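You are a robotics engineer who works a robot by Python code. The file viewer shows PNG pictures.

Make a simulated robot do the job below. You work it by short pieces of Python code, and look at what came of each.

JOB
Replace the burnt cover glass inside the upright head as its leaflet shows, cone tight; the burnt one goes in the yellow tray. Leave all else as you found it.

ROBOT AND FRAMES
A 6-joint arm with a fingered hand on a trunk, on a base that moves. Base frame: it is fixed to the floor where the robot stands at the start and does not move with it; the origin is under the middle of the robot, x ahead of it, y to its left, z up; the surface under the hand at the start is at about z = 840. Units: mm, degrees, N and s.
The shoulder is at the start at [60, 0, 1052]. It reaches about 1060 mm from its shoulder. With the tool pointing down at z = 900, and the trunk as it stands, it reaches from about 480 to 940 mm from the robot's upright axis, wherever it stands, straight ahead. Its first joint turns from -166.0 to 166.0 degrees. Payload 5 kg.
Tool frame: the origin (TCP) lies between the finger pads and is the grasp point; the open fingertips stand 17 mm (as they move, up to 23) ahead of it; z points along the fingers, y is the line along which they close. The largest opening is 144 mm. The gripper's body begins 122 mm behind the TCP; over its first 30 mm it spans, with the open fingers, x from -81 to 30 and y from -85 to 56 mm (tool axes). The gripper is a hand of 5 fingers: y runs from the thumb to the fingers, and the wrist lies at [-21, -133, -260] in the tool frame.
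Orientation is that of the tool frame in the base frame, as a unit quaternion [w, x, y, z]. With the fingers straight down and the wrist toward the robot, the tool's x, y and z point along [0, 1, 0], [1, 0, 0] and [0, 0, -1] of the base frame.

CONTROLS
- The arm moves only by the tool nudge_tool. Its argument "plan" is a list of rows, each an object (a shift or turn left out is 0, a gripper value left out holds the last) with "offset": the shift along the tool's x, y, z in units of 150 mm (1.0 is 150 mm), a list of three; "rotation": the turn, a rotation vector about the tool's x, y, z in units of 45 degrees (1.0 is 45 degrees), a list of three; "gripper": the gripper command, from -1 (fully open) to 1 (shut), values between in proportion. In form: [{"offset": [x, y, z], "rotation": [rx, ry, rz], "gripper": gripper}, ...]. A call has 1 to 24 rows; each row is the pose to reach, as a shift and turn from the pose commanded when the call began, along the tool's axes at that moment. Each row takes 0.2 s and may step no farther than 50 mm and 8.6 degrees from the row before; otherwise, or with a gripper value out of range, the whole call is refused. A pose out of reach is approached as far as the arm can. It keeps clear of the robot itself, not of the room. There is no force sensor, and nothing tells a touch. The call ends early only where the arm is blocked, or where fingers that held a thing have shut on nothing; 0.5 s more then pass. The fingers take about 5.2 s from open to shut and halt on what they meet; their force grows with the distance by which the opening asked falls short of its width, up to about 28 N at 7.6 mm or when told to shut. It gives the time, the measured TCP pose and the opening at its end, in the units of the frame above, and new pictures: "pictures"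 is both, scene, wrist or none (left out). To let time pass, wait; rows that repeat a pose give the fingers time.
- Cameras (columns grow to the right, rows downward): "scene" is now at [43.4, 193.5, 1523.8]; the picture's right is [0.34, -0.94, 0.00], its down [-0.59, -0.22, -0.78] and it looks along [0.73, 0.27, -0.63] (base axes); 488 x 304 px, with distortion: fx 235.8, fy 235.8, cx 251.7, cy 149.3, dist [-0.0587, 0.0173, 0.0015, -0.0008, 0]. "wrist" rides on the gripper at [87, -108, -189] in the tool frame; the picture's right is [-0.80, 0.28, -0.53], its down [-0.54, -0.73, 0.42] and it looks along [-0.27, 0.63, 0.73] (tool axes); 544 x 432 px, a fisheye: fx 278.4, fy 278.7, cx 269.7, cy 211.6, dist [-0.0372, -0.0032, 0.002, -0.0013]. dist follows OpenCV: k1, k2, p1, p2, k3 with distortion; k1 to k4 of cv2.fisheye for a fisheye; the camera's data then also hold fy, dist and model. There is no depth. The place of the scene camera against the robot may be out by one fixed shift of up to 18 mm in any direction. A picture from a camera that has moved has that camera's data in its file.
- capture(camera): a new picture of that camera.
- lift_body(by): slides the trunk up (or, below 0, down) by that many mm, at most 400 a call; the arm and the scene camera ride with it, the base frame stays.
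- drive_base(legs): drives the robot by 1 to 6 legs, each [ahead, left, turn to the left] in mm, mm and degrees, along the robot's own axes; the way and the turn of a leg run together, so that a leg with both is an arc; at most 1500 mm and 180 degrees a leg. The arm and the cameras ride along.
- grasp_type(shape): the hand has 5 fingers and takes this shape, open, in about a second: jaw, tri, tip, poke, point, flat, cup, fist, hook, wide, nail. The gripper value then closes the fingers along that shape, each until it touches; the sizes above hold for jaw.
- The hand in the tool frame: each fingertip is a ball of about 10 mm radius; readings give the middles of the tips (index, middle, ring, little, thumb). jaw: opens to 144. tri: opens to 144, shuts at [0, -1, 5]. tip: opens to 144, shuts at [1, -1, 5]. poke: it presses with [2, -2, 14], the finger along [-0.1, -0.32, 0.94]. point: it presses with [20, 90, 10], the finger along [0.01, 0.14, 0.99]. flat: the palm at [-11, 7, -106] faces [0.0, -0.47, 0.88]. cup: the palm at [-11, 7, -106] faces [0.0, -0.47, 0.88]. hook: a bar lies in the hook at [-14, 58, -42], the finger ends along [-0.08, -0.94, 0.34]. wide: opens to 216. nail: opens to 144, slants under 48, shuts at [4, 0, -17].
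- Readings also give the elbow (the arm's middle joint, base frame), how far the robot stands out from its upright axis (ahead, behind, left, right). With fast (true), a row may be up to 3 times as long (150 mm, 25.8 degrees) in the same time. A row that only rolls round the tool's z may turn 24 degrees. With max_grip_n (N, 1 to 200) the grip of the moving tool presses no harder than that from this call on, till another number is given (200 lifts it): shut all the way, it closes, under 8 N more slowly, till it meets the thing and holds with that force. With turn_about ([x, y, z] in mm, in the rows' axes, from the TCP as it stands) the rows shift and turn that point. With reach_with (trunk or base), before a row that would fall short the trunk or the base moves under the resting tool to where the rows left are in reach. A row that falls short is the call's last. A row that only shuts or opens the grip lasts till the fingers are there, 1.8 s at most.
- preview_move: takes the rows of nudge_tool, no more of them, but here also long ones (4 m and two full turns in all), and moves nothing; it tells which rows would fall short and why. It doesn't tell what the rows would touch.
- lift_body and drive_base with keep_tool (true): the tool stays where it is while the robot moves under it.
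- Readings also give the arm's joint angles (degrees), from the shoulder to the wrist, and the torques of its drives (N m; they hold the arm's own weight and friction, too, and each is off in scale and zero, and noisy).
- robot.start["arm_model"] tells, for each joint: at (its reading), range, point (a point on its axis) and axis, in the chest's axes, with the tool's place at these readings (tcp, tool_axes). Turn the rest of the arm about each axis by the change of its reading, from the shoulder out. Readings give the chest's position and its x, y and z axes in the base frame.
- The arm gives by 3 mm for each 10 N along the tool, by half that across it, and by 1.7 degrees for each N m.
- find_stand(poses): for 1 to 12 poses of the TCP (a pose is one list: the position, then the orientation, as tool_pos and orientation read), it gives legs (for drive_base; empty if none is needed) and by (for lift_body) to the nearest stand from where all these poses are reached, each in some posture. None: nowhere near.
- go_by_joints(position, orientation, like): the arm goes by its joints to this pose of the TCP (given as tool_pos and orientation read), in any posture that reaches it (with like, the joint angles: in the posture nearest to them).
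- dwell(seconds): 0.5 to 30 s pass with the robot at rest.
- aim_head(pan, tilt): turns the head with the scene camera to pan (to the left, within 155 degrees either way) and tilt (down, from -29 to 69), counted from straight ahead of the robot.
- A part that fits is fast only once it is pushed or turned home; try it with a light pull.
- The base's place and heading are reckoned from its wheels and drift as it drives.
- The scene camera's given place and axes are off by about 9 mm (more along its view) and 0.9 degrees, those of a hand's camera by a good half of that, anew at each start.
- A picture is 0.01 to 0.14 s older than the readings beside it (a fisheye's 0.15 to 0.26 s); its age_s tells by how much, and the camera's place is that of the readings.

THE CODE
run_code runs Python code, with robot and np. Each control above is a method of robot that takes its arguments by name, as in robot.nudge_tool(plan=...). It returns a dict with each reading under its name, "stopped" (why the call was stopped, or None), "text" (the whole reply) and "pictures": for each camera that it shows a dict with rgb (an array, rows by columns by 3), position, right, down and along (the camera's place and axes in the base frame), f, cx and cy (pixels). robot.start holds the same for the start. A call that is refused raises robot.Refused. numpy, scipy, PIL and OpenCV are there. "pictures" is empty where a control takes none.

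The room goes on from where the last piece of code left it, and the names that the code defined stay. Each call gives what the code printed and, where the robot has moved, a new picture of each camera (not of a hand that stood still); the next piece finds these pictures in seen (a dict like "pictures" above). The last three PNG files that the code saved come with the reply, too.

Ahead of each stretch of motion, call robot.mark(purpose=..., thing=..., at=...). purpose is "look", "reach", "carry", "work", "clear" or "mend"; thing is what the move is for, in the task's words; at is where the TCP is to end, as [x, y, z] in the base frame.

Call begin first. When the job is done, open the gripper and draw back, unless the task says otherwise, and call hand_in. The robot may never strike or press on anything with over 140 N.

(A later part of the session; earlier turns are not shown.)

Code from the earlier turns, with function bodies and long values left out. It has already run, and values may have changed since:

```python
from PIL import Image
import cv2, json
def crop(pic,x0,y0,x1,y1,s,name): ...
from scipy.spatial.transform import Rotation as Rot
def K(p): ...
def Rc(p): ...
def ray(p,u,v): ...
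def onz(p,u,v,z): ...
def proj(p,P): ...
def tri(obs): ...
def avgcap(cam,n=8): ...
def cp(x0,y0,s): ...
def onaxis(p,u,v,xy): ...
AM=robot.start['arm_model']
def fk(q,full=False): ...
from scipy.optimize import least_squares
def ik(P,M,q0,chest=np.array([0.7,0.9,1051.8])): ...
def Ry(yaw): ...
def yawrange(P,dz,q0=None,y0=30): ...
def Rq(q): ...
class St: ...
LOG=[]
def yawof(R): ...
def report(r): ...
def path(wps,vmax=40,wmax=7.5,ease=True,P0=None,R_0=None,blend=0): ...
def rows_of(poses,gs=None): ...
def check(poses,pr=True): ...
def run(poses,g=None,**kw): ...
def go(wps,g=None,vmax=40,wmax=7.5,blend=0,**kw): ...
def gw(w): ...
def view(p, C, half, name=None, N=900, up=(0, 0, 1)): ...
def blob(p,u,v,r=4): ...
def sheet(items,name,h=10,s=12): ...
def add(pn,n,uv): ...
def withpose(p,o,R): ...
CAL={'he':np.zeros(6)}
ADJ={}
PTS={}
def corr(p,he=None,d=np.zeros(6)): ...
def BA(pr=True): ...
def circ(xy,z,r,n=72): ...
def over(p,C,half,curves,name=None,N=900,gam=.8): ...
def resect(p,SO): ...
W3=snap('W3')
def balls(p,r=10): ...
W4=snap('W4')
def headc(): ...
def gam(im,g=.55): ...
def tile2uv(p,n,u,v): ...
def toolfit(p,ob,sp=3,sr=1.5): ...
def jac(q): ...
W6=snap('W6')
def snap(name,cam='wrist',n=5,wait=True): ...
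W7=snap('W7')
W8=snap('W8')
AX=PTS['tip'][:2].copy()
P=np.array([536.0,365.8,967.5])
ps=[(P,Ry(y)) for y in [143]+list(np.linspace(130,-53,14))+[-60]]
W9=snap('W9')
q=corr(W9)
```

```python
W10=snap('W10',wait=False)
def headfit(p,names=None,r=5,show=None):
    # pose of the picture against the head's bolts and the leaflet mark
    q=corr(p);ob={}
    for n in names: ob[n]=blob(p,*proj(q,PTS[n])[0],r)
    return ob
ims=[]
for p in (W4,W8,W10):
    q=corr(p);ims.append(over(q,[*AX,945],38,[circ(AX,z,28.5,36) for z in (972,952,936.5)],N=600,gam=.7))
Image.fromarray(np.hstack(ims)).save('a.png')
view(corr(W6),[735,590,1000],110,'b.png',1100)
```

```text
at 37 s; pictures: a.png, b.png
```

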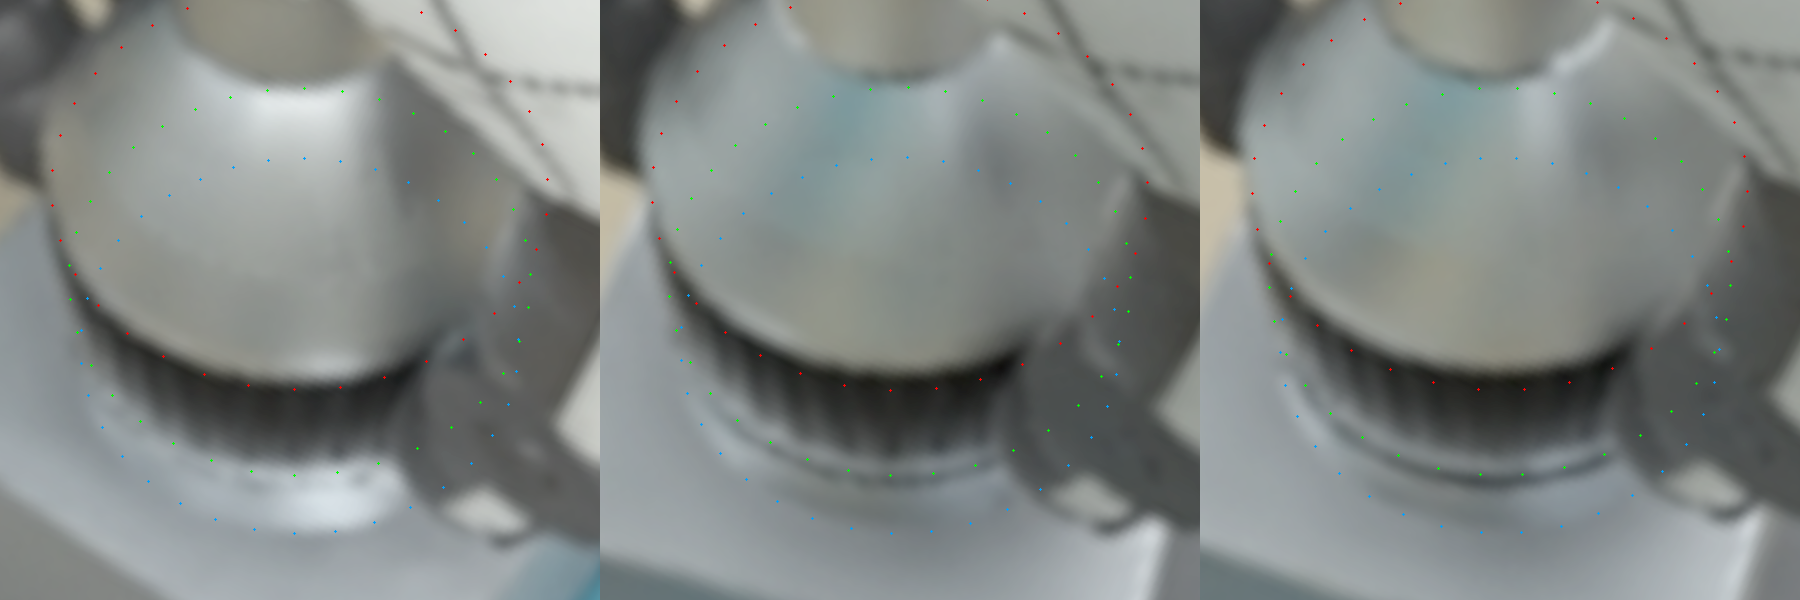

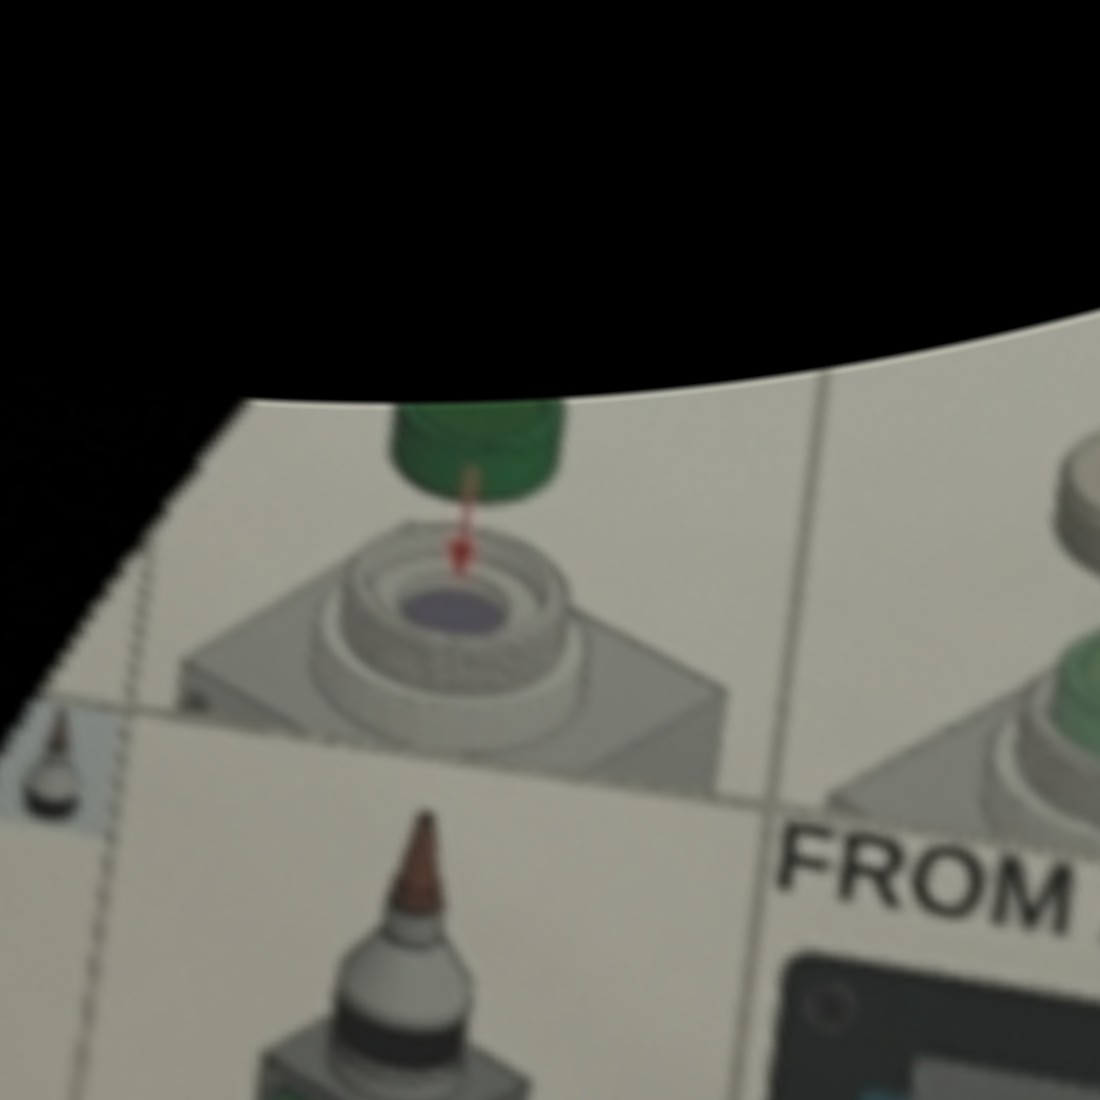

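```python
from scipy.ndimage import map_coordinates, gaussian_filter1d
def samp(p,X):
    uv=proj(p,X.reshape(-1,3));return np.stack([map_coordinates(p['rgb'][...,k].astype(float),[uv[:,1],uv[:,0]],order=3) for k in range(3)],-1).reshape(*X.shape[:-1],3)
def edges(p,X,closed=False,L=2.5,pol=0,ch=None):
    uv=proj(p,X);t=np.gradient(uv,axis=0);t/=np.linalg.norm(t,axis=1)[:,None];n=np.c_[t[:,1],-t[:,0]]
    s=np.arange(-L,L+.01,.1);Q=uv[:,None]+s[None,:,None]*n[:,None]
    im=p['rgb'].astype(float);chs=[im[...,k] for k in range(3)] if ch is None else [ch(im)]
    G=np.stack([np.gradient(map_coordinates(c_,[Q[...,1],Q[...,0]],order=3),axis=1)*10 for c_ in chs],-1)
    g=np.linalg.norm(G,axis=-1) if pol==0 else pol*G.mean(-1)
    i=g.argmax(1);ok=(i>0)&(i<len(s)-1)
    return Q[np.arange(len(X)),i],n,g.max(1)*ok
def arc(xy,z,r,a0,a1,n=30): t=np.radians(np.linspace(a0,a1,n));return np.c_[xy[0]+r*np.cos(t),xy[1]+r*np.sin(t),np.full(n,z)]
def azi(p,xy): d=p['position'][:2]-xy;return np.degrees(np.arctan2(d[1],d[0]))
def unwrap(p):
    q=corr(p);a=azi(q,AX);x=np.array([0,0,974.])
    for it in range(3):
        e,n,g=edges(q,arc(AX+x[:2],x[2],28.5,a-70,a+20),L=4)
        f=lambda y:np.r_[((proj(q,arc(AX+y[:2],y[2],28.5,a-70,a+20))-e)*n).sum(1)*(g>5),y[:2]/3]
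        x=least_squares(f,x,loss='soft_l1',f_scale=.3).x
    zs=np.arange(5,-45,-.1);U=samp(q,np.array([arc(AX+x[:2],x[2]+z,28.5,a-35,a+20,200) for z in zs]))
    print(x);return np.clip(U,0,255).astype(np.uint8)
def showun(ps,name):
    im=np.hstack([unwrap(p) for p in ps]);im=cv2.resize(im,None,fx=1,fy=2)
    for k in range(0,50,5): cv2.line(im,(0,k*20),(10,k*20),(255,0,0));cv2.putText(im,str(5-k),(12,k*20+4),0,.4,(255,0,0))
    Image.fromarray(im).save(name)
showun([W3,W4,W6,W7,W8,W9,W10],'a.png')
```

```text
[ -0.08   0.44 971.93]
[  0.32  -0.   974.34]
[ -0.62   2.72 977.82]
[  0.87  -2.17 979.02]
[  0.63  -2.32 980.37]
[ -1.43  -1.62 979.35]
[ -0.02  -0.76 977.57]
at 37 s; pictures: a.png
```

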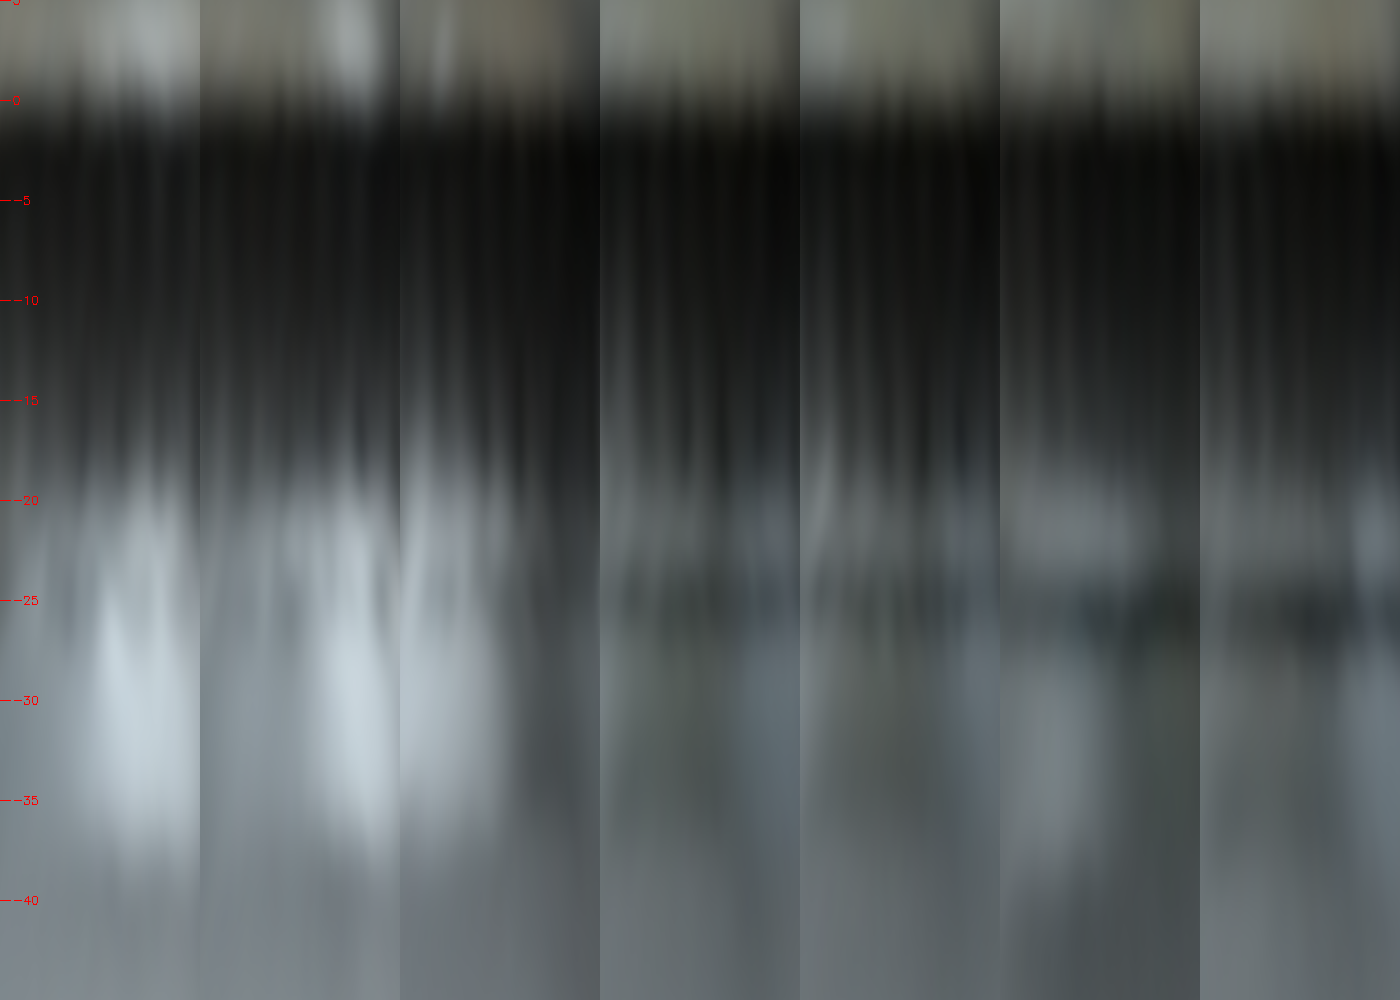

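```python
def swing(P,y0,y1,step=14):
    n=int(np.ceil(abs(y1-y0)/step))+1;w=np.ones(n);w[0]=w[-1]=.5
    ps=[(P,Ry(y0+(y1-y0)*s)) for s in np.cumsum(w)/w.sum()];assert check(ps);return ps
P=np.array([536.0,365.8,968.5])
run([(P,Ry(153)),(P,Ry(153))],g=[1.,gw(72)])
ps=swing(P,153,-10)
run(ps+[ps[-1]],g=[gw(72)]*len(ps)+[1.])
go([([536.0,365.8,974],95)],wmax=8)
```

```text
t 38.8 stopped None pos [533.5, 362.7, 970.7] yaw 152.9 err [-2.5 -3.1  2.2] rot err [-0.35 -0.08 -0.07] w 72.2
  q [-28.1, 43.7, 0.0, 58.5, -13.3, 123.8, -168.6] tau [1.83, -33.68, -2.13, -16.51, 1.82, 1.89, 0.02] chest [1.6, 2.4, 1051.6]
  tips [[12.1, 46.2, 6.5], [-12.0, 46.3, 5.9], [-34.7, -10.0, -79.1], [-51.5, -11.3, -89.0], [0.3, -48.4, 4.1]]
rows 13 max joint step 35.9 end [-47.11  13.22   0.   104.88 -57.57  56.47  67.33]
t 43.9 stopped None pos [533.6, 362.6, 970.2] yaw -9.8 err [-2.4 -3.2  1.7] rot err [-0.01 -0.16  0.18] w 45.8
  q [-47.1, 12.7, 0.0, 105.2, -57.6, 56.4, 67.3] tau [1.91, -25.39, -1.92, -18.99, -1.82, -0.98, -0.09] chest [0.8, 2.4, 1052.1]
  tips [[13.3, 32.8, 5.9], [-13.1, 31.7, 5.8], [-35.4, -10.0, -86.6], [-51.1, -9.4, -93.6], [-0.5, -36.3, 3.5]]
rows 15 max joint step 20.8 end [ -24.6    21.99    0.     92.09   22.01   69.73 -109.26]
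t 47.2 stopped None pos [535.4, 365.3, 970.3] yaw 94.9 err [-0.6 -0.5 -3.7] rot err [ 0.12 -0.22 -0.07] w 44.6
  q [-24.5, 21.6, 0.0, 92.7, 22.5, 69.2, -109.6] tau [4.46, -33.07, -2.18, -19.8, 1.46, 1.14, 0.19] chest [2.1, 1.3, 1050.7]
  tips [[13.3, 32.8, 5.9], [-13.3, 31.8, 6.7], [-34.3, -6.0, -93.4], [-51.5, -7.8, -99.9], [-0.5, -36.3, 3.5]]
at 47 s; pictures: scene, wrist
```

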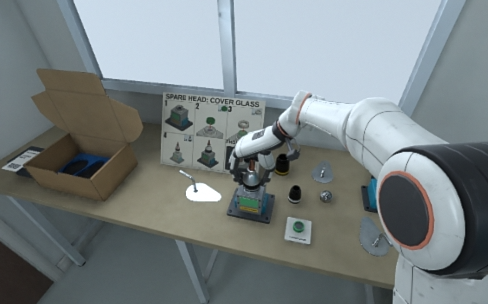

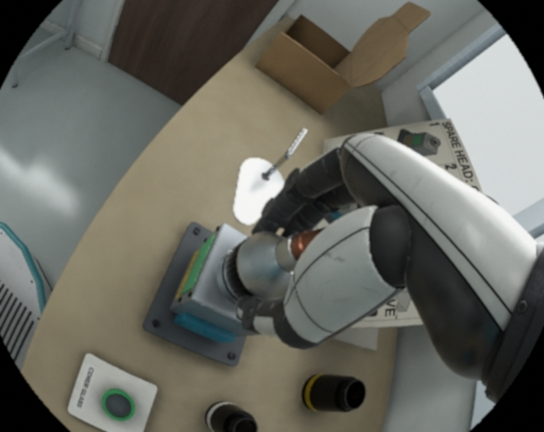

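```python
W11=snap('W11',wait=False)
showun([W4,W8,W9,W10,W11],'a.png')
Image.fromarray(np.hstack([over(corr(p),[*AX,945],45,[],N=750,gam=.7) for p in (W9,W11)])).save('b.png')
```

```text
[  0.32  -0.   974.34]
[  0.63  -2.32 980.37]
[ -1.43  -1.62 979.35]
[ -0.02  -0.76 977.57]
[ -2.33  -1.94 980.94]
at 47 s; pictures: a.png, b.png
```

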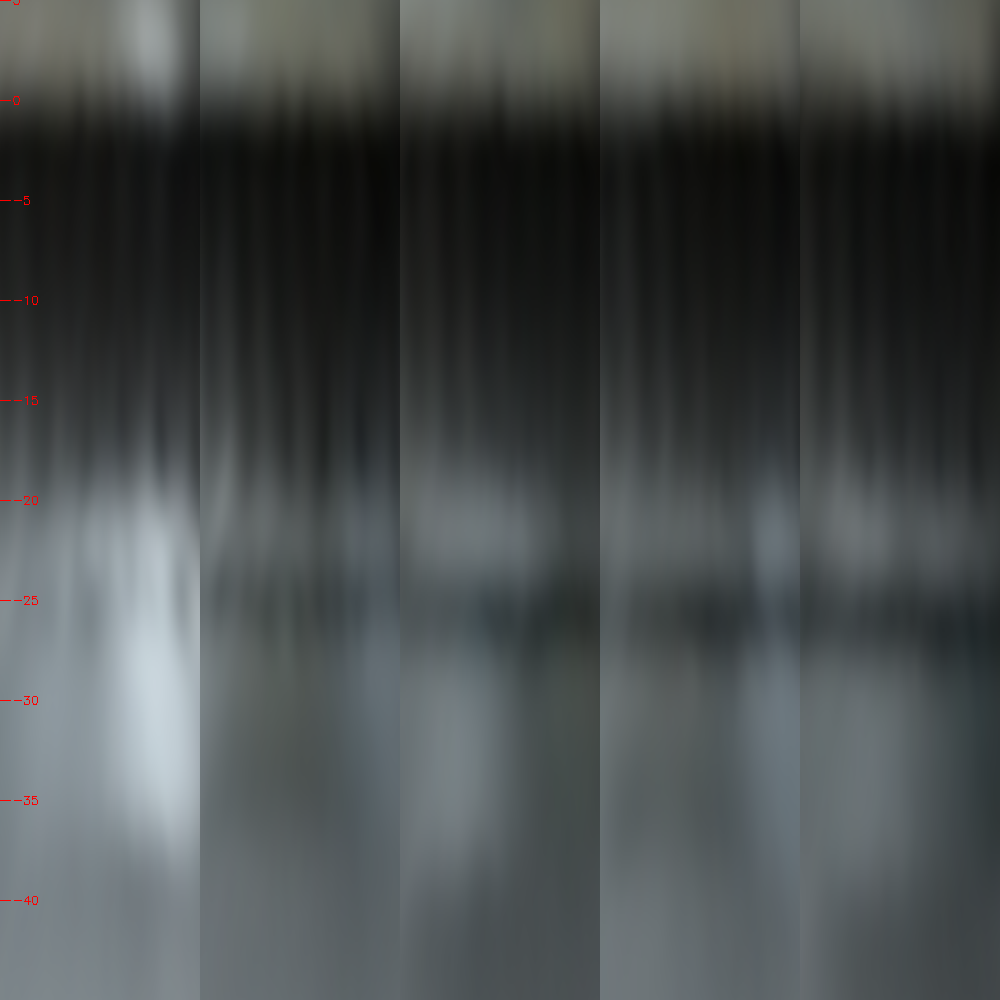

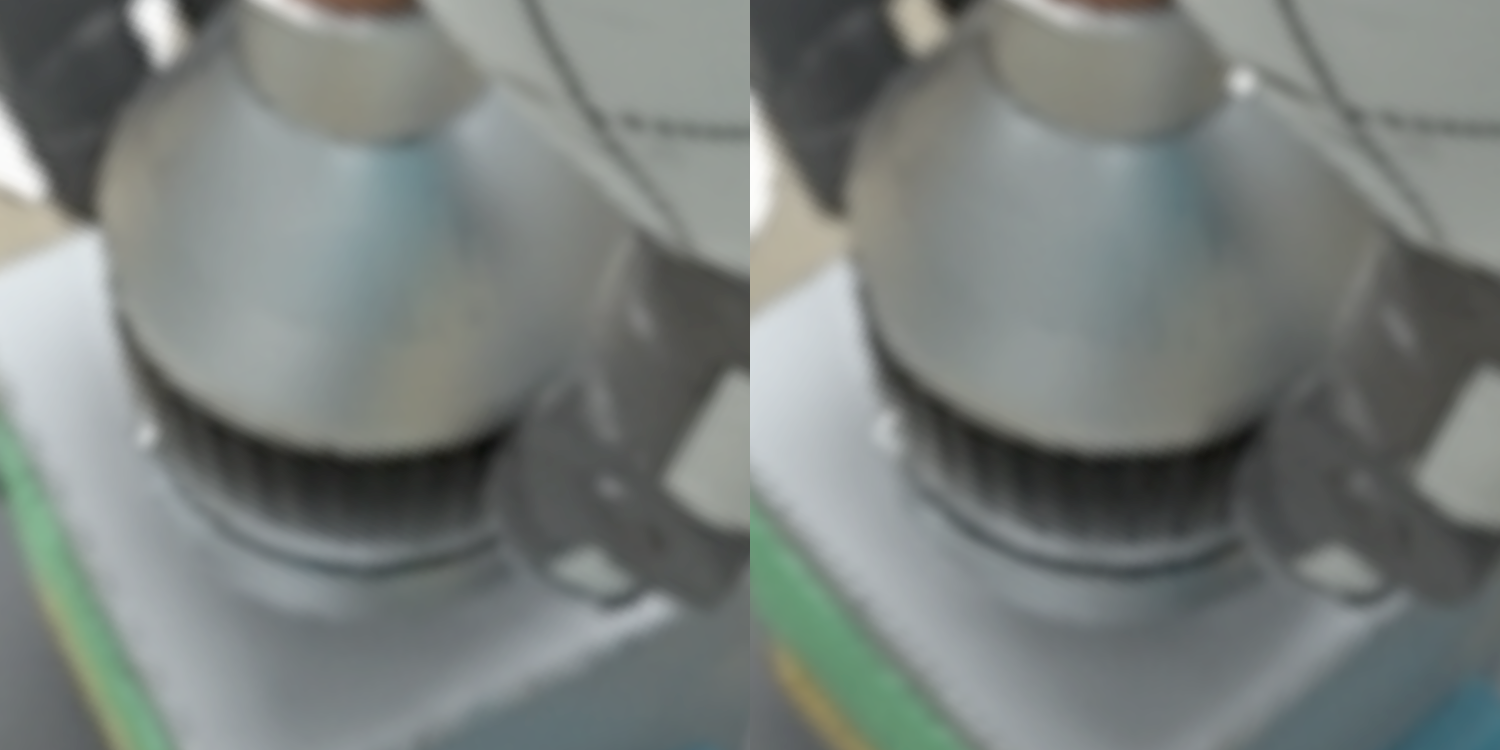

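```python
def links(q):
    R=np.eye(3);out=[]
    for i in (0,1,3,4,5,6):
        a=np.array(AM['axis'][i]);a=a/np.linalg.norm(a);ax=R@a
        R=R@Rot.from_rotvec(a*np.radians(q[i]-AM['at'][i])).as_matrix();out.append((ax,R))
    return out
def greg(q):
    L=links(q);Y=np.zeros((6,24))
    for j in range(6):
        for k in range(j,6): Y[j,3*k:3*k+3]=np.cross([0,0,1],L[j][0])@L[k][1]
        Y[j,18+j]=1
    return Y
JI=[0,1,3,4,5,6];SG=np.array([.3,.4,.3,.12,.1,.06])
FREE=[r for P,R,r in LOG if r['width']>70]
def gfit():
    A=np.vstack([greg(r['joint angles'])/SG[:,None] for r in FREE]);b=np.concatenate([np.array(r['joint torques'])[JI]/SG for r in FREE])
    CAL['g']=np.linalg.lstsq(np.vstack([A,np.eye(24)*.01]),np.r_[b,np.zeros(24)],rcond=None)[0];print(((A@CAL['g']-b).reshape(-1,6)*SG).std(0))
gfit()
def wrench(r):
    d=np.array(r['joint torques'])[JI]-greg(r['joint angles'])@CAL['g'];J=jac(r['joint angles'])
    return np.linalg.lstsq(np.vstack([J/SG[:,None],np.diag([1/20]*3+[1/.6]*3)]),np.r_[d/SG,np.zeros(6)],rcond=None)[0]
for P,R,r in LOG: print(r['t'],round(yawof(R)),r['width'],P,np.array(r['tool_pos'])-P,wrench(r))
```

```text
[0.35 0.23 0.1  0.05 0.07 0.03]
0.9 0 143.8 [ 517.   -91.1 1143.4] [-0.1 -0.1  0.2] [ 0.72  1.24 -0.19 -0.29  0.12 -0.08]
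4.1 -10 142.6 [ 505.  280. 1100.] [-0.7 -2.1  0.4] [-0.08 -0.81 -0.14  0.3  -0.04  0.18]
6.6 -55 142.6 [ 533.  370. 1060.] [-0.3 -1.2  2. ] [-0.77 -0.2   0.47 -0.05 -0.08 -0.  ]
8.7 -100 83.1 [535.69 366.21 971.  ] [-0.69 -0.41  2.2 ] [-0.02 -0.82  0.19  0.23  0.06 -0.03]
11.0 -100 45.4 [536.5 365.8 965. ] [-0.5 -1.6  2.1] [ 1.09  1.3   0.26 -0.22  0.45 -0.2 ]
13.6 -20 44.1 [536.3 365.8 965.8] [-0.7  0.8  1.5] [-2.87 -4.85 -0.34  0.13 -0.24  0.13]
14.1 -20 44.1 [536.3 365.8 965.8] [-0.7  0.8  1.5] [-3.11 -5.17  0.03  0.32 -0.33  0.19]
18.6 138 44.1 [536.3  366.27 968.32] [-1.9  -0.97  0.18] [ 7.25  2.25  3.25 -0.27  0.18  0.14]
19.4 150 44.2 [536.3 366.3 968.5] [-1.9 -1.4  0.1] [ 4.97  1.13  3.48 -0.38  0.06  0.24]
19.9 150 44.2 [536.3 366.3 968.5] [-1.9 -1.4  0.1] [ 5.99  1.62  3.39 -0.51  0.5   0.32]
20.4 150 44.2 [536.  366.  972.5] [-1.6 -1.1 -3.6] [ 5.93  1.64  9.67 -0.58  0.32  0.23]
20.9 150 44.5 [536.  366.  972.5] [-1.6 -1.1 -3.6] [ 4.7   0.05  9.28 -0.22  0.07  0.12]
22.8 150 76.8 [536.  365.8 967.5] [ 0.3 -1.8  2.6] [-0.27  0.48  0.03 -0.1  -0.09 -0.01]
26.1 -11 76.4 [536.  365.8 967.5] [-1.3 -0.7  1.9] [ 0.84  0.5   0.15 -0.22  0.22 -0.1 ]
27.3 -60 76.4 [536.  365.8 967.5] [-1.2 -1.5  2. ] [ 0.76 -0.3  -0.61  0.09  0.01  0.  ]
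29.2 -60 47.3 [536.  365.8 967.5] [-1.2 -1.4  0.8] [ 0.01 -1.21  0.63  0.49 -0.27  0.23]
33.3 70 45.3 [536.  365.8 972. ] [ 0.1 -0.3 -1.4] [-1.59 -4.08  6.33  0.26  0.07  0.14]
34.8 105 45.3 [536.  365.8 975. ] [-0.3 -0.2 -4. ] [-0.02 -6.95 11.08 -0.07  0.03  0.04]
37.1 153 45.4 [536.  365.8 974.5] [-1.2 -0.6 -3.7] [-0.23 -6.43  9.17 -0.08  0.07  0.03]
38.8 153 72.2 [536.  365.8 968.5] [-2.5 -3.1  2.2] [ 0.27  0.3  -0.24 -0.09  0.07  0.02]
43.9 -10 45.8 [536.  365.8 968.5] [-2.4 -3.2  1.7] [ 0.02 -0.14  1.04 -0.02  0.09  0.08]
47.2 95 44.6 [536.  365.8 974. ] [-0.6 -0.5 -3.7] [-2.92 -7.05  8.17  0.08 -0.32 -0.28]
at 47 s; pictures: none, as the robot has not moved
```

```python
_rep=report
def report(r):
    _rep(r);print('  F',wrench(r))
go([([537.0,368.3,976],105)],wmax=8)
```

```text
rows 2 max joint step 5.2 end [ -24.71   25.7     0.     86.19   17.7    79.12 -118.64]
t 48.0 stopped None pos [536.5, 363.9, 971.2] yaw 105.1 err [-0.5 -4.4 -4.8] rot err [ 0.01 -0.11  0.06] w 44.3
  q [-24.4, 25.4, 0.0, 87.1, 18.3, 78.6, -119.5] tau [2.57, -37.09, -2.18, -23.64, 3.43, 1.83, 0.15] chest [2.2, 1.0, 1050.6]
  tips [[13.3, 32.8, 5.9], [-13.3, 31.8, 6.7], [-34.3, -6.0, -93.4], [-51.5, -7.8, -99.9], [-0.5, -36.3, 3.5]]
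  F [ 1.29 -0.74 13.81 -0.13  0.25  0.15]
at 48 s; pictures: scene, wrist
```

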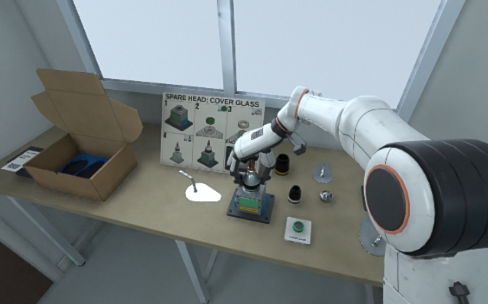

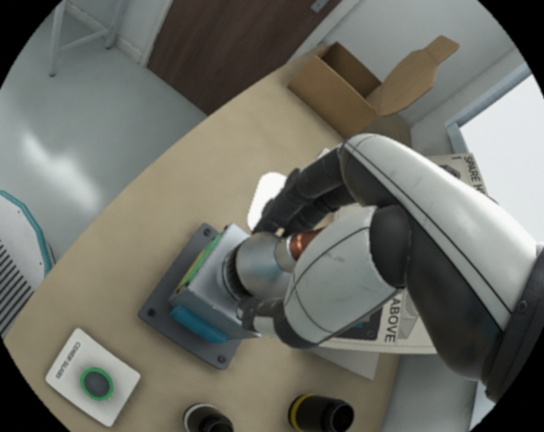

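```python
go([([536.7,368.4,974],153)],wmax=8)
W12=snap('W12',wait=False)
showun([W4,W8,W9,W10,W11,W12],'a.png')
Image.fromarray(np.hstack([over(corr(p),[*AX,945],45,[],N=600,gam=.7) for p in (W8,W10,W12)])).save('b.png')
```

```text
rows 7 max joint step 9.1 end [ -28.4    44.52    0.     56.73  -13.61  124.98 -168.68]
t 49.7 stopped None pos [536.3, 366.5, 972.0] yaw 152.9 err [-0.4 -1.9 -2. ] rot err [ 0.35  0.08 -0.07] w 44.0
  q [-28.1, 43.9, 0.0, 57.9, -12.8, 124.2, -168.9] tau [3.17, -42.66, -2.02, -22.25, 2.78, 2.52, -0.05] chest [2.1, 1.1, 1050.7]
  tips [[13.3, 32.8, 5.9], [-13.3, 31.8, 6.7], [-34.3, -6.0, -93.4], [-51.5, -7.8, -99.9], [0.4, -35.2, 3.4]]
  F [ 4.25  0.48 13.93 -0.05 -0.12  0.05]
[  0.32  -0.   974.34]
[  0.63  -2.32 980.37]
[ -1.43  -1.62 979.35]
[ -0.02  -0.76 977.57]
[ -2.33  -1.94 980.94]
[  0.87  -3.28 981.93]
at 50 s; pictures: scene, wrist, a.png, b.png
```

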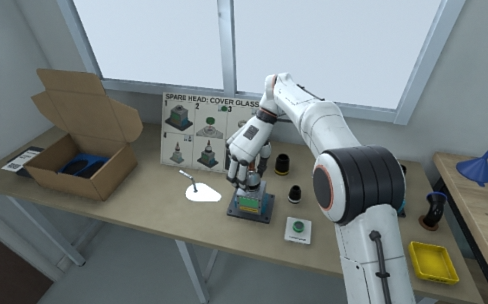

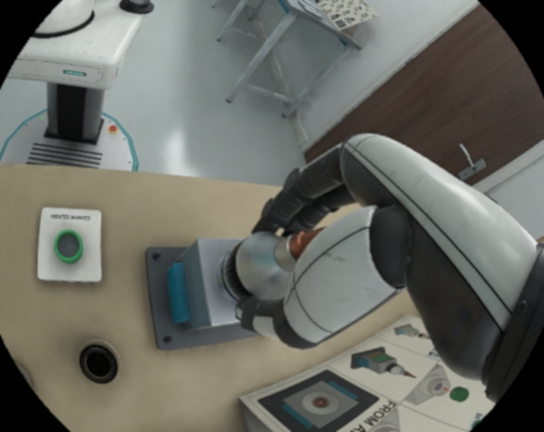

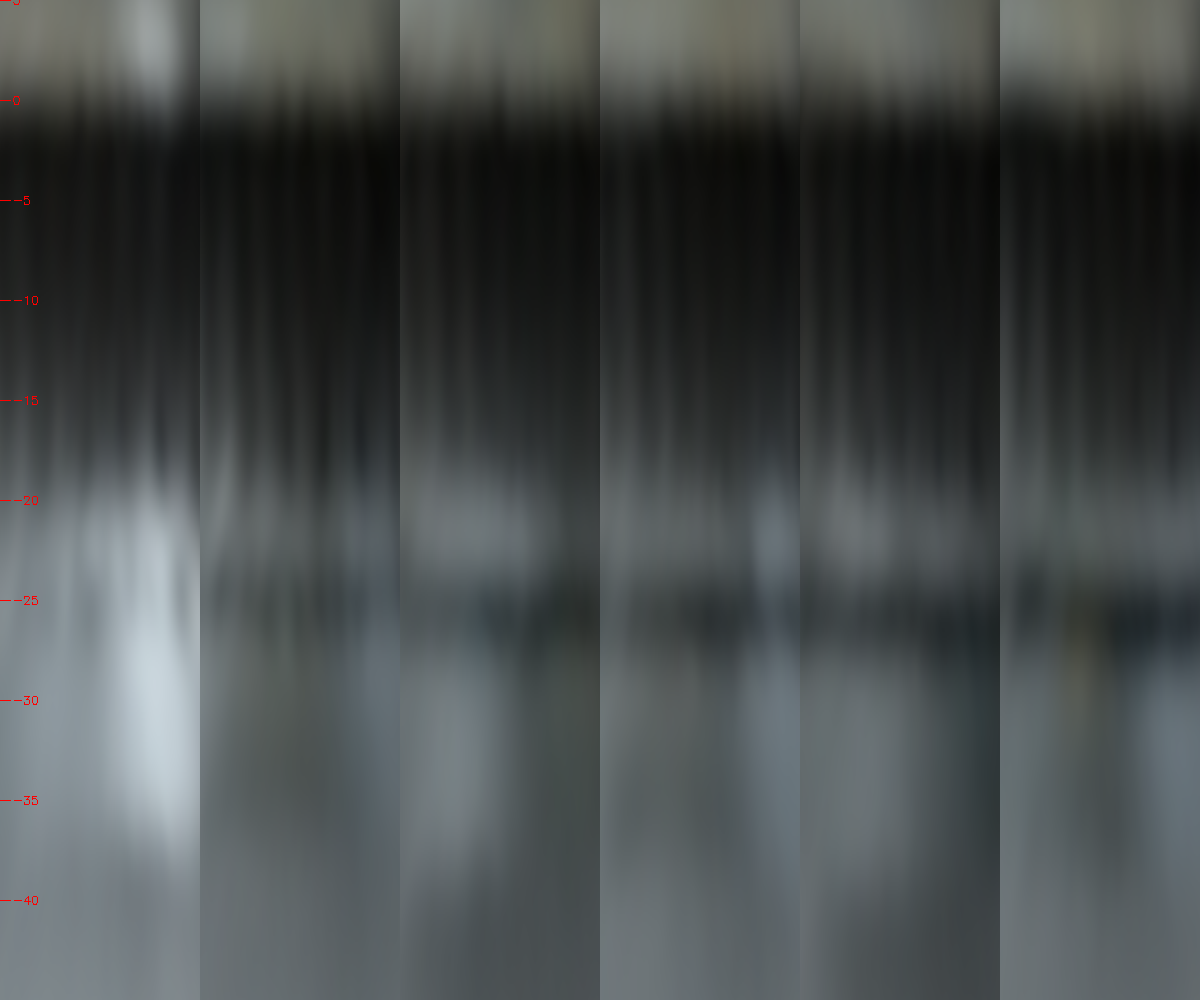

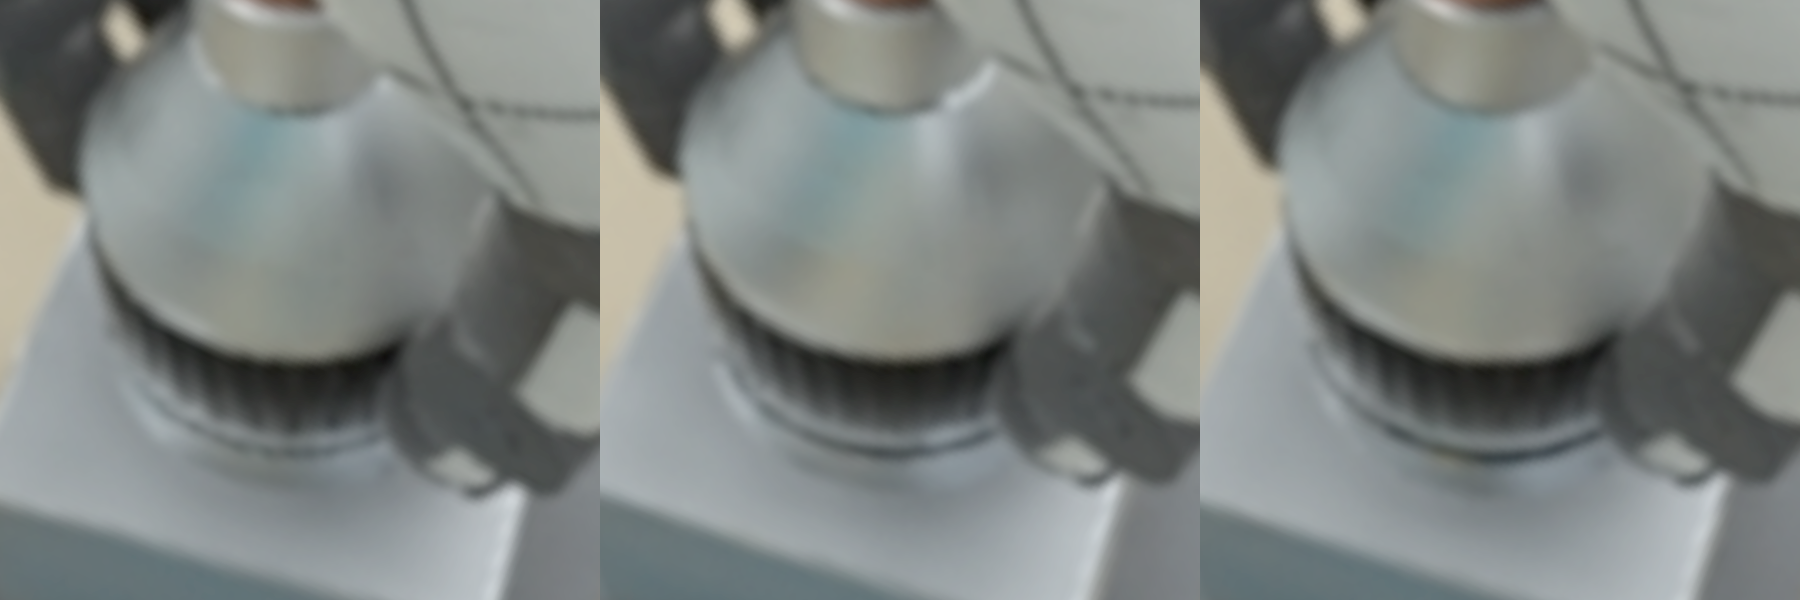

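```python
def patchmatch(qa,qb,X,nrm=(0,0,1),half=10,search=5,res=.25):
    # where does the planar patch round X (as seen in qa) lie in qb's picture
    n=np.array(nrm,float);n/=np.linalg.norm(n);e=np.cross(n,[0.3,1,0.1]);e/=np.linalg.norm(e);f=np.cross(n,e)
    def grid(h): g=np.arange(-h,h+1e-6,res);return X+g[None,:,None]*e+g[:,None,None]*f
    A=samp(qa,grid(half)).mean(-1).astype(np.float32);B=samp(qb,grid(half+search)).mean(-1).astype(np.float32)
    m=cv2.matchTemplate(B,A,cv2.TM_CCOEFF_NORMED);_,mx,_,(u,v)=cv2.minMaxLoc(m)
    du=dv=0
    if 0<u<m.shape[1]-1 and 0<v<m.shape[0]-1:
        du=.5*(m[v,u-1]-m[v,u+1])/(m[v,u-1]-2*m[v,u]+m[v,u+1]);dv=.5*(m[v-1,u]-m[v+1,u])/(m[v-1,u]-2*m[v,u]+m[v+1,u])
    else: mx=0
    return proj(qb,X+((u+du)*res-search)*e+((v+dv)*res-search)*f)[0],mx
LN=np.cross(PTS['lBL']-PTS['lBR'],PTS['ltop']-PTS['lBR'])
def regto(ref,p,names,thr=.85):
    q=corr(p);ob={}
    for n in names:
        uv,m=patchmatch(ref,q,PTS[n],LN if n[0]=='l' else (0,0,1),half=12 if n[0]!='c' else 5,search=9 if n[0]!='c' else 5)
        if m>thr: ob[n]=uv
    print(list(ob));return toolfit(p,ob)
NM=['hBR','hFR','cFR','cBR','lc','lBR','lBL','pBL','pBR']
QQ=[regto(ADJ['W7'],p,NM) for p in (W8,W10,W12)]
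cs=[circ(AX,z,r,48) for z,r in ((975,28.5),(949.5,28.5),(1005,12),(1017,10.5))]+[headc()]
Image.fromarray(np.hstack([over(q,[*AX,975],55,cs,N=660,gam=.7) for q in QQ])).save('b.png')
for q in QQ:
    a=azi(q,AX)
    for z,r,a0,a1 in((975,28.5,-20,20),(975,28.5,-75,-55),(1005,12,-30,30)):
        X=arc(AX,z,r,a+a0,a+a1);e,n,g=edges(q,X,L=4);print('%.2f'%np.median(((e-proj(q,X))*n).sum(1)),end=' ')
    print()
```

```text
['hBR', 'hFR', 'cFR', 'cBR', 'lc', 'lBR', 'lBL', 'pBL', 'pBR']
d [ 0.71  0.09 -0.31 -0.    0.15 -0.12] sd [0.38 0.34 0.55 0.16 0.22 0.09] true [534.28 364.76 968.25] rms 0.06957546139354846
['hBR', 'hFR', 'cFR', 'cBR', 'lc', 'lBR', 'lBL', 'pBL', 'pBR']
d [-0.06  0.37 -0.12 -0.39 -0.1  -0.26] sd [0.4  0.34 0.55 0.16 0.22 0.09] true [534.85 366.12 970.17] rms 0.11128020209713532
['hBR', 'hFR', 'cFR', 'cBR', 'lc', 'lBR', 'lBL', 'pBL', 'pBR']
d [ 0.22  1.13 -0.08 -0.19 -0.11 -1.78] sd [0.4  0.35 0.55 0.16 0.22 0.09] true [536.   367.86 970.98] rms 0.18103701311089482
0.30 -0.80 -1.60 
1.40 -1.35 0.05 
1.80 -0.75 0.50
at 50 s; pictures: b.png
```

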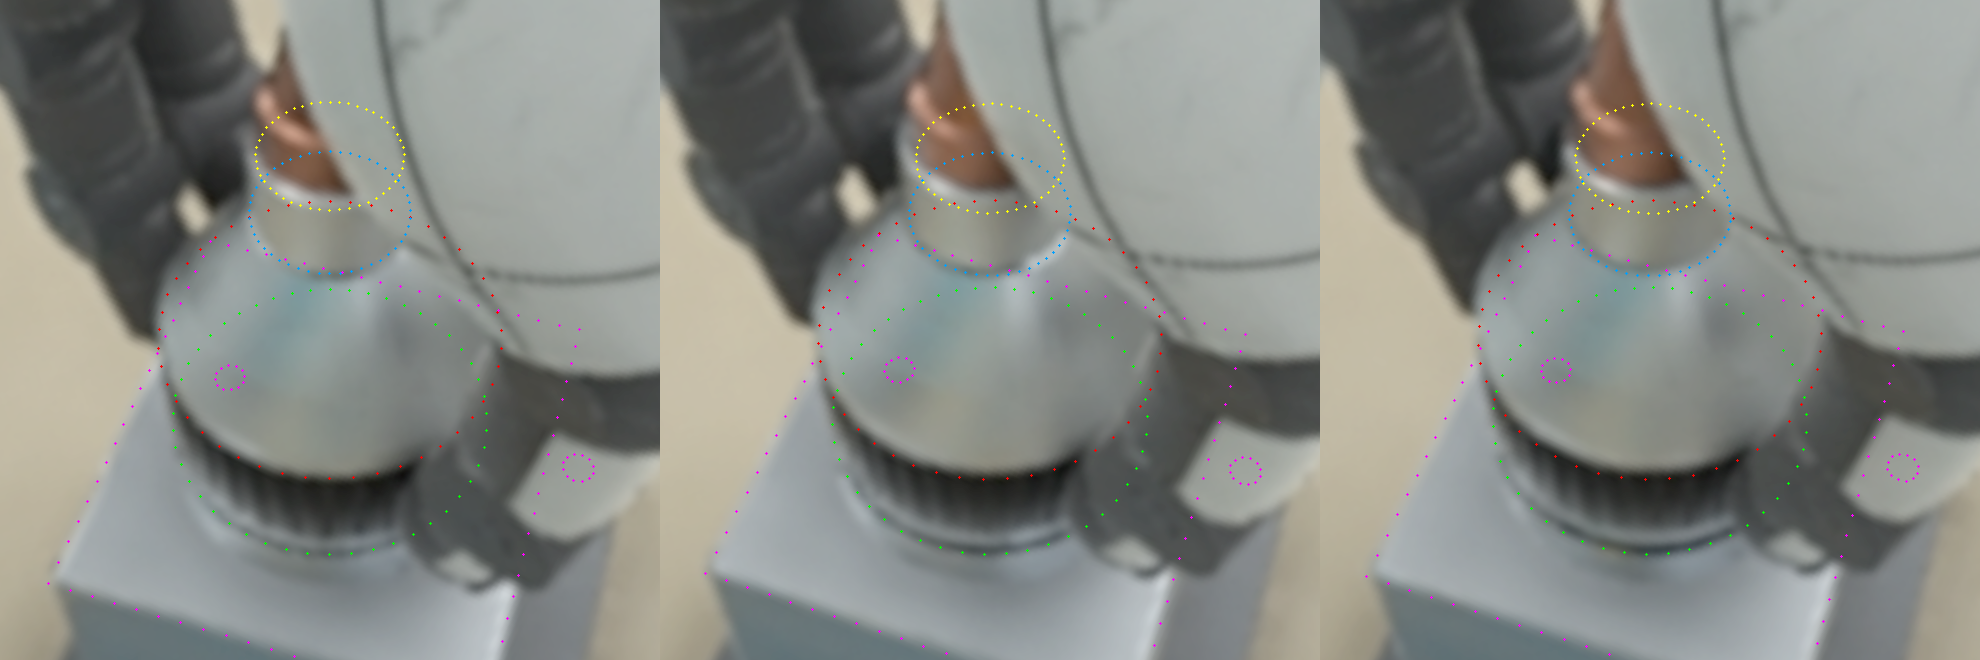

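```python
P=np.array([536.0,367.0,968.5])
run([(P,Ry(153)),(P,Ry(153))],g=[1.,gw(86)])
W13=snap('W13',wait=False)
q=regto(ADJ['W7'],W13,NM)
def rise(q):
    a=azi(q,AX)
    for z,r,a0,a1 in((975,28.5,-20,20),(975,28.5,-75,-55),(1005,12,-30,30)):
        X=arc(AX,z,r,a+a0,a+a1);e,n,g=edges(q,X,L=4);print('%.2f'%np.median(((e-proj(q,X))*n).sum(1)),end=' ')
    print()
rise(q)
over(q,[*AX,975],70,cs,'b.png',N=900,gam=.7)
```

```text
t 51.6 stopped None pos [535.9, 365.7, 970.8] yaw 152.9 err [-0.1 -1.3  2.3] rot err [-0.16  0.04 -0.07] w 86.4
  q [-28.2, 44.0, 0.0, 57.9, -13.3, 124.1, -168.7] tau [1.86, -33.95, -1.96, -16.59, 1.82, 1.93, 0.01] chest [1.2, 1.6, 1051.5]
  tips [[12.1, 53.1, 6.0], [-12.4, 53.1, 6.7], [-35.4, -10.9, -80.0], [-52.2, -11.5, -88.0], [0.1, -54.7, 4.1]]
  F [ 0.22  0.14  0.08 -0.09  0.07  0.05]
['hBR', 'hFR', 'cFR', 'cBR', 'lc', 'lBR', 'lBL', 'pBL', 'pBR']
d [ 0.02  0.64 -0.54 -0.04 -0.16 -0.03] sd [0.39 0.34 0.55 0.16 0.22 0.09] true [535.49 365.87 969.3 ] rms 0.10976501631847733
1.70 -1.10 0.30
at 52 s; pictures: scene, wrist, b.png
```

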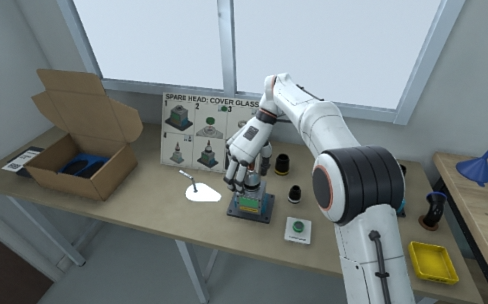

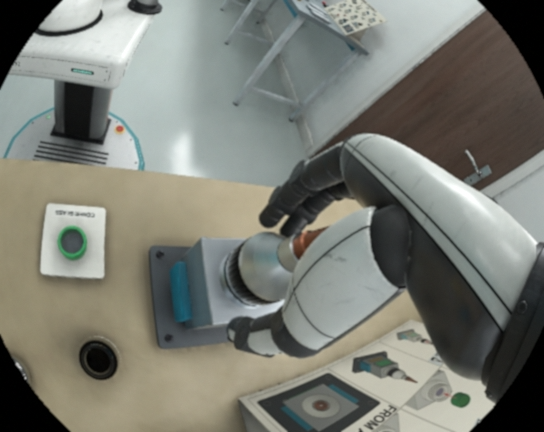

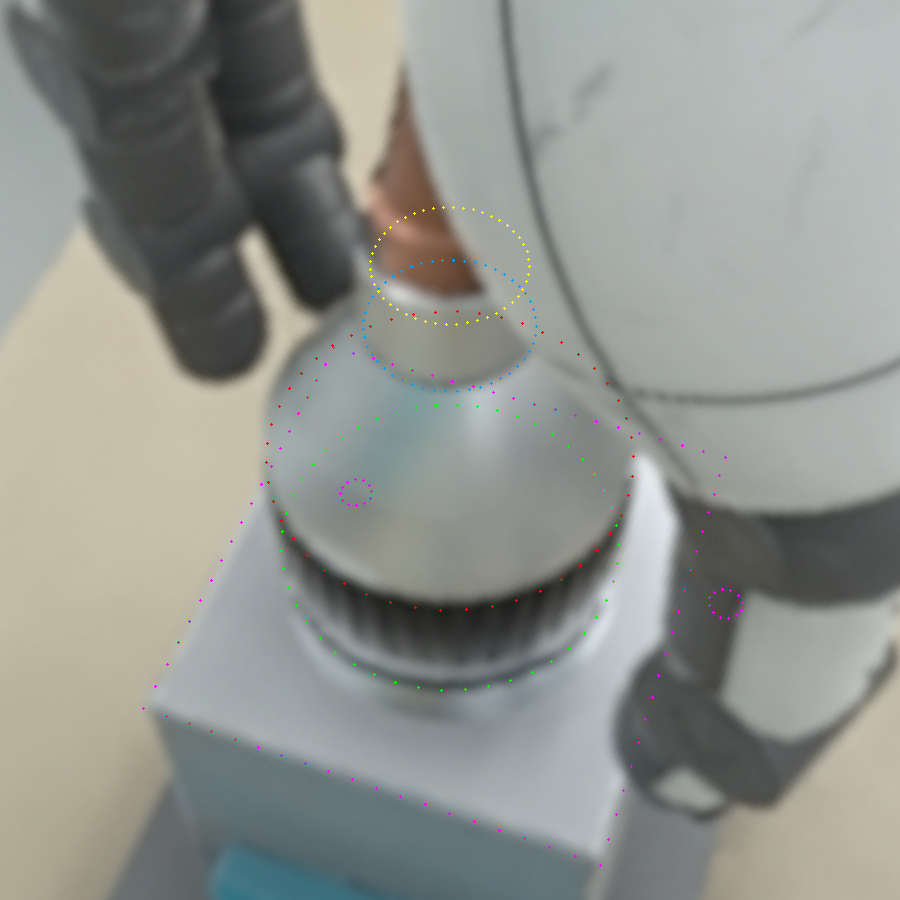

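```python
run(swing(P,153,-40,11))
W14=snap('W14')
q=regto(ADJ['W6'],W14,['hBL','hFL','cBL','cFL','lc','lBR','lTR','lTL','lBL']);rise(q);rise(ADJ['W6']);rise(ADJ['W3'])
run([(P,Ry(-40))],g=1.)
go([([536.0,367.0,972.5],65)],wmax=8)
```

```text
rows 19 max joint step 29.6 end [-50.44  23.02   0.    91.33 -63.87  84.28  81.2 ]
t 55.2 stopped None pos [535.5, 365.2, 971.2] yaw -2.8 err [-0.5 -1.8  2.7] rot err [ 0.24 -0.09 -0.28] w 86.8
  q [-45.7, 11.0, 0.0, 107.3, -54.4, 49.9, 61.9] tau [0.93, -23.81, -1.97, -17.94, -1.53, -1.1, 0.0] chest [0.5, 1.8, 1051.2]
  tips [[12.1, 53.1, 6.0], [-12.4, 53.1, 6.7], [-35.2, -10.5, -78.9], [-52.2, -11.5, -88.0], [0.1, -54.7, 4.1]]
  F [-1.96  0.59 -1.7  -0.12 -0.7  -0.1 ]
t 56.5 stopped None pos [535.1, 364.9, 971.3] yaw -40.4 err [-0.9 -2.1  2.8] rot err [ 0.    0.   -0.35] w 86.8
  q [-50.4, 22.5, 0.0, 91.5, -63.9, 84.7, 81.1] tau [1.88, -26.9, -2.0, -17.59, -2.1, -0.49, 0.0] chest [0.5, 2.0, 1051.2]
  tips [[12.1, 53.1, 6.0], [-12.4, 53.1, 6.7], [-35.2, -10.5, -78.9], [-52.2, -11.5, -88.0], [0.1, -54.7, 4.1]]
  F [ 1.14  1.32 -0.76 -0.23  0.27 -0.18]
['hBL', 'hFL', 'cBL', 'lc', 'lBR', 'lTR', 'lTL', 'lBL']
d [-0.5  -0.18 -0.47  0.1  -0.07  0.03] sd [0.42 0.56 0.78 0.24 0.23 0.14] true [534.44 364.62 970.13] rms 0.09831172892846558
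1.30 -0.85 0.65 
-0.80 -1.85 -2.30 
-2.10 -1.45 -3.55 
t 59.4 stopped None pos [535.6, 366.1, 971.0] yaw -40.2 err [-0.4 -0.9  2.5] rot err [-0.05  0.1  -0.2 ] w 46.7
  q [-50.4, 22.5, 0.0, 91.5, -63.9, 84.6, 80.9] tau [0.52, -28.52, -2.07, -18.13, -1.8, -0.61, 0.04] chest [0.7, 1.9, 1051.2]
  tips [[13.2, 33.3, 5.9], [-13.4, 31.6, 4.8], [-35.0, -10.0, -86.4], [-50.2, -9.8, -94.7], [-0.2, -36.7, 4.0]]
  F [-1.48  1.71  1.02  0.16 -0.04  0.05]
rows 15 max joint step 20.7 end [-28.23  12.75   0.   104.83  25.41  43.18 -72.65]
t 62.7 stopped None pos [535.8, 366.3, 971.8] yaw 64.9 err [-0.2 -0.7 -0.7] rot err [-0.27 -0.17 -0.07] w 46.0
  q [-28.3, 12.3, 0.0, 105.3, 25.3, 42.9, -72.5] tau [2.68, -28.11, -2.18, -20.25, 1.31, -0.07, 0.05] chest [0.6, 2.1, 1050.5]
  tips [[12.2, 33.3, 6.4], [-12.6, 32.1, 5.7], [-35.0, -6.5, -93.1], [-53.9, -6.4, -100.2], [1.5, -36.6, 4.4]]
  F [-2.18 -3.62  4.92  0.44  0.21  0.22]
at 63 s; pictures: scene, wrist
```

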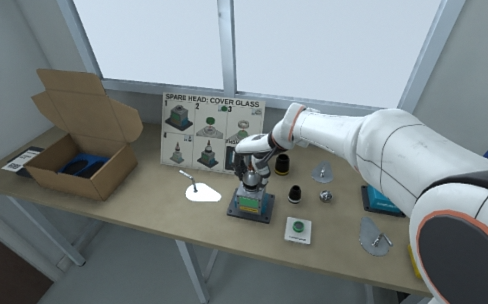

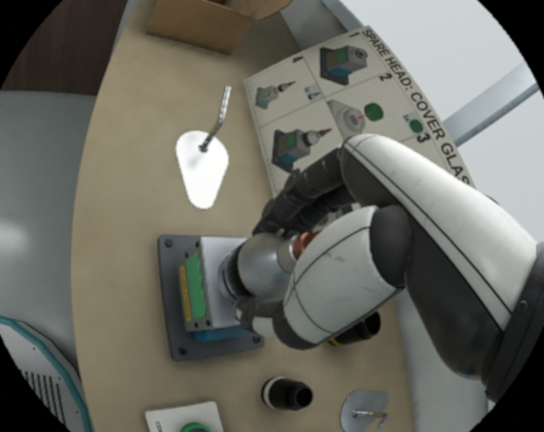

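```python
go([([536.3,367.6,976],105)],wmax=8)
W15=snap('W15')
NM9=['hBR','hFR','hFL','cFR','cFL','pBL','pBR']
q9=regto(ADJ['W1'],W9,['hBR','hFR','hFL','pBL','pBR'],.6);rise(q9)
q=regto(q9,W15,NM9);rise(q)
Image.fromarray(np.hstack([over(x,[*AX,975],55,cs,N=760,gam=.7) for x in (q9,q)])).save('b.png')
```

```text
rows 6 max joint step 10.6 end [ -24.54   25.71    0.     86.15   17.62   79.27 -118.8 ]
t 64.3 stopped None pos [536.1, 366.5, 972.9] yaw 105.1 err [-0.2 -1.1 -3.1] rot err [-0.23 -0.03  0.06] w 44.9
  q [-24.5, 25.4, 0.0, 87.0, 17.9, 78.7, -119.0] tau [3.29, -36.45, -2.01, -22.99, 2.82, 1.48, 0.09] chest [0.7, 2.3, 1050.5]
  tips [[13.2, 33.0, 6.4], [-11.9, 31.9, 5.7], [-35.0, -6.5, -93.1], [-53.9, -6.4, -100.2], [0.6, -37.4, 4.0]]
  F [ 1.32 -2.15 12.51 -0.19  0.1   0.1 ]
['hFR', 'hFL', 'pBL', 'pBR']
d [-1.14  4.44  0.49 -1.73 -0.39  0.05] sd [2.05 1.21 1.1  0.48 0.98 0.15] true [533.85 369.4  971.14] rms 0.30150495492680923
2.10 -3.50 4.00 
['hBR', 'hFR', 'hFL', 'cFR', 'cFL', 'pBL', 'pBR']
d [-1.43  3.39  1.05 -1.52 -0.48  0.14] sd [0.35 0.51 0.72 0.22 0.23 0.12] true [534.09 370.22 972.55] rms 0.09810842813290276
-4.00 -3.30 2.00
at 65 s; pictures: scene, wrist, b.png
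```

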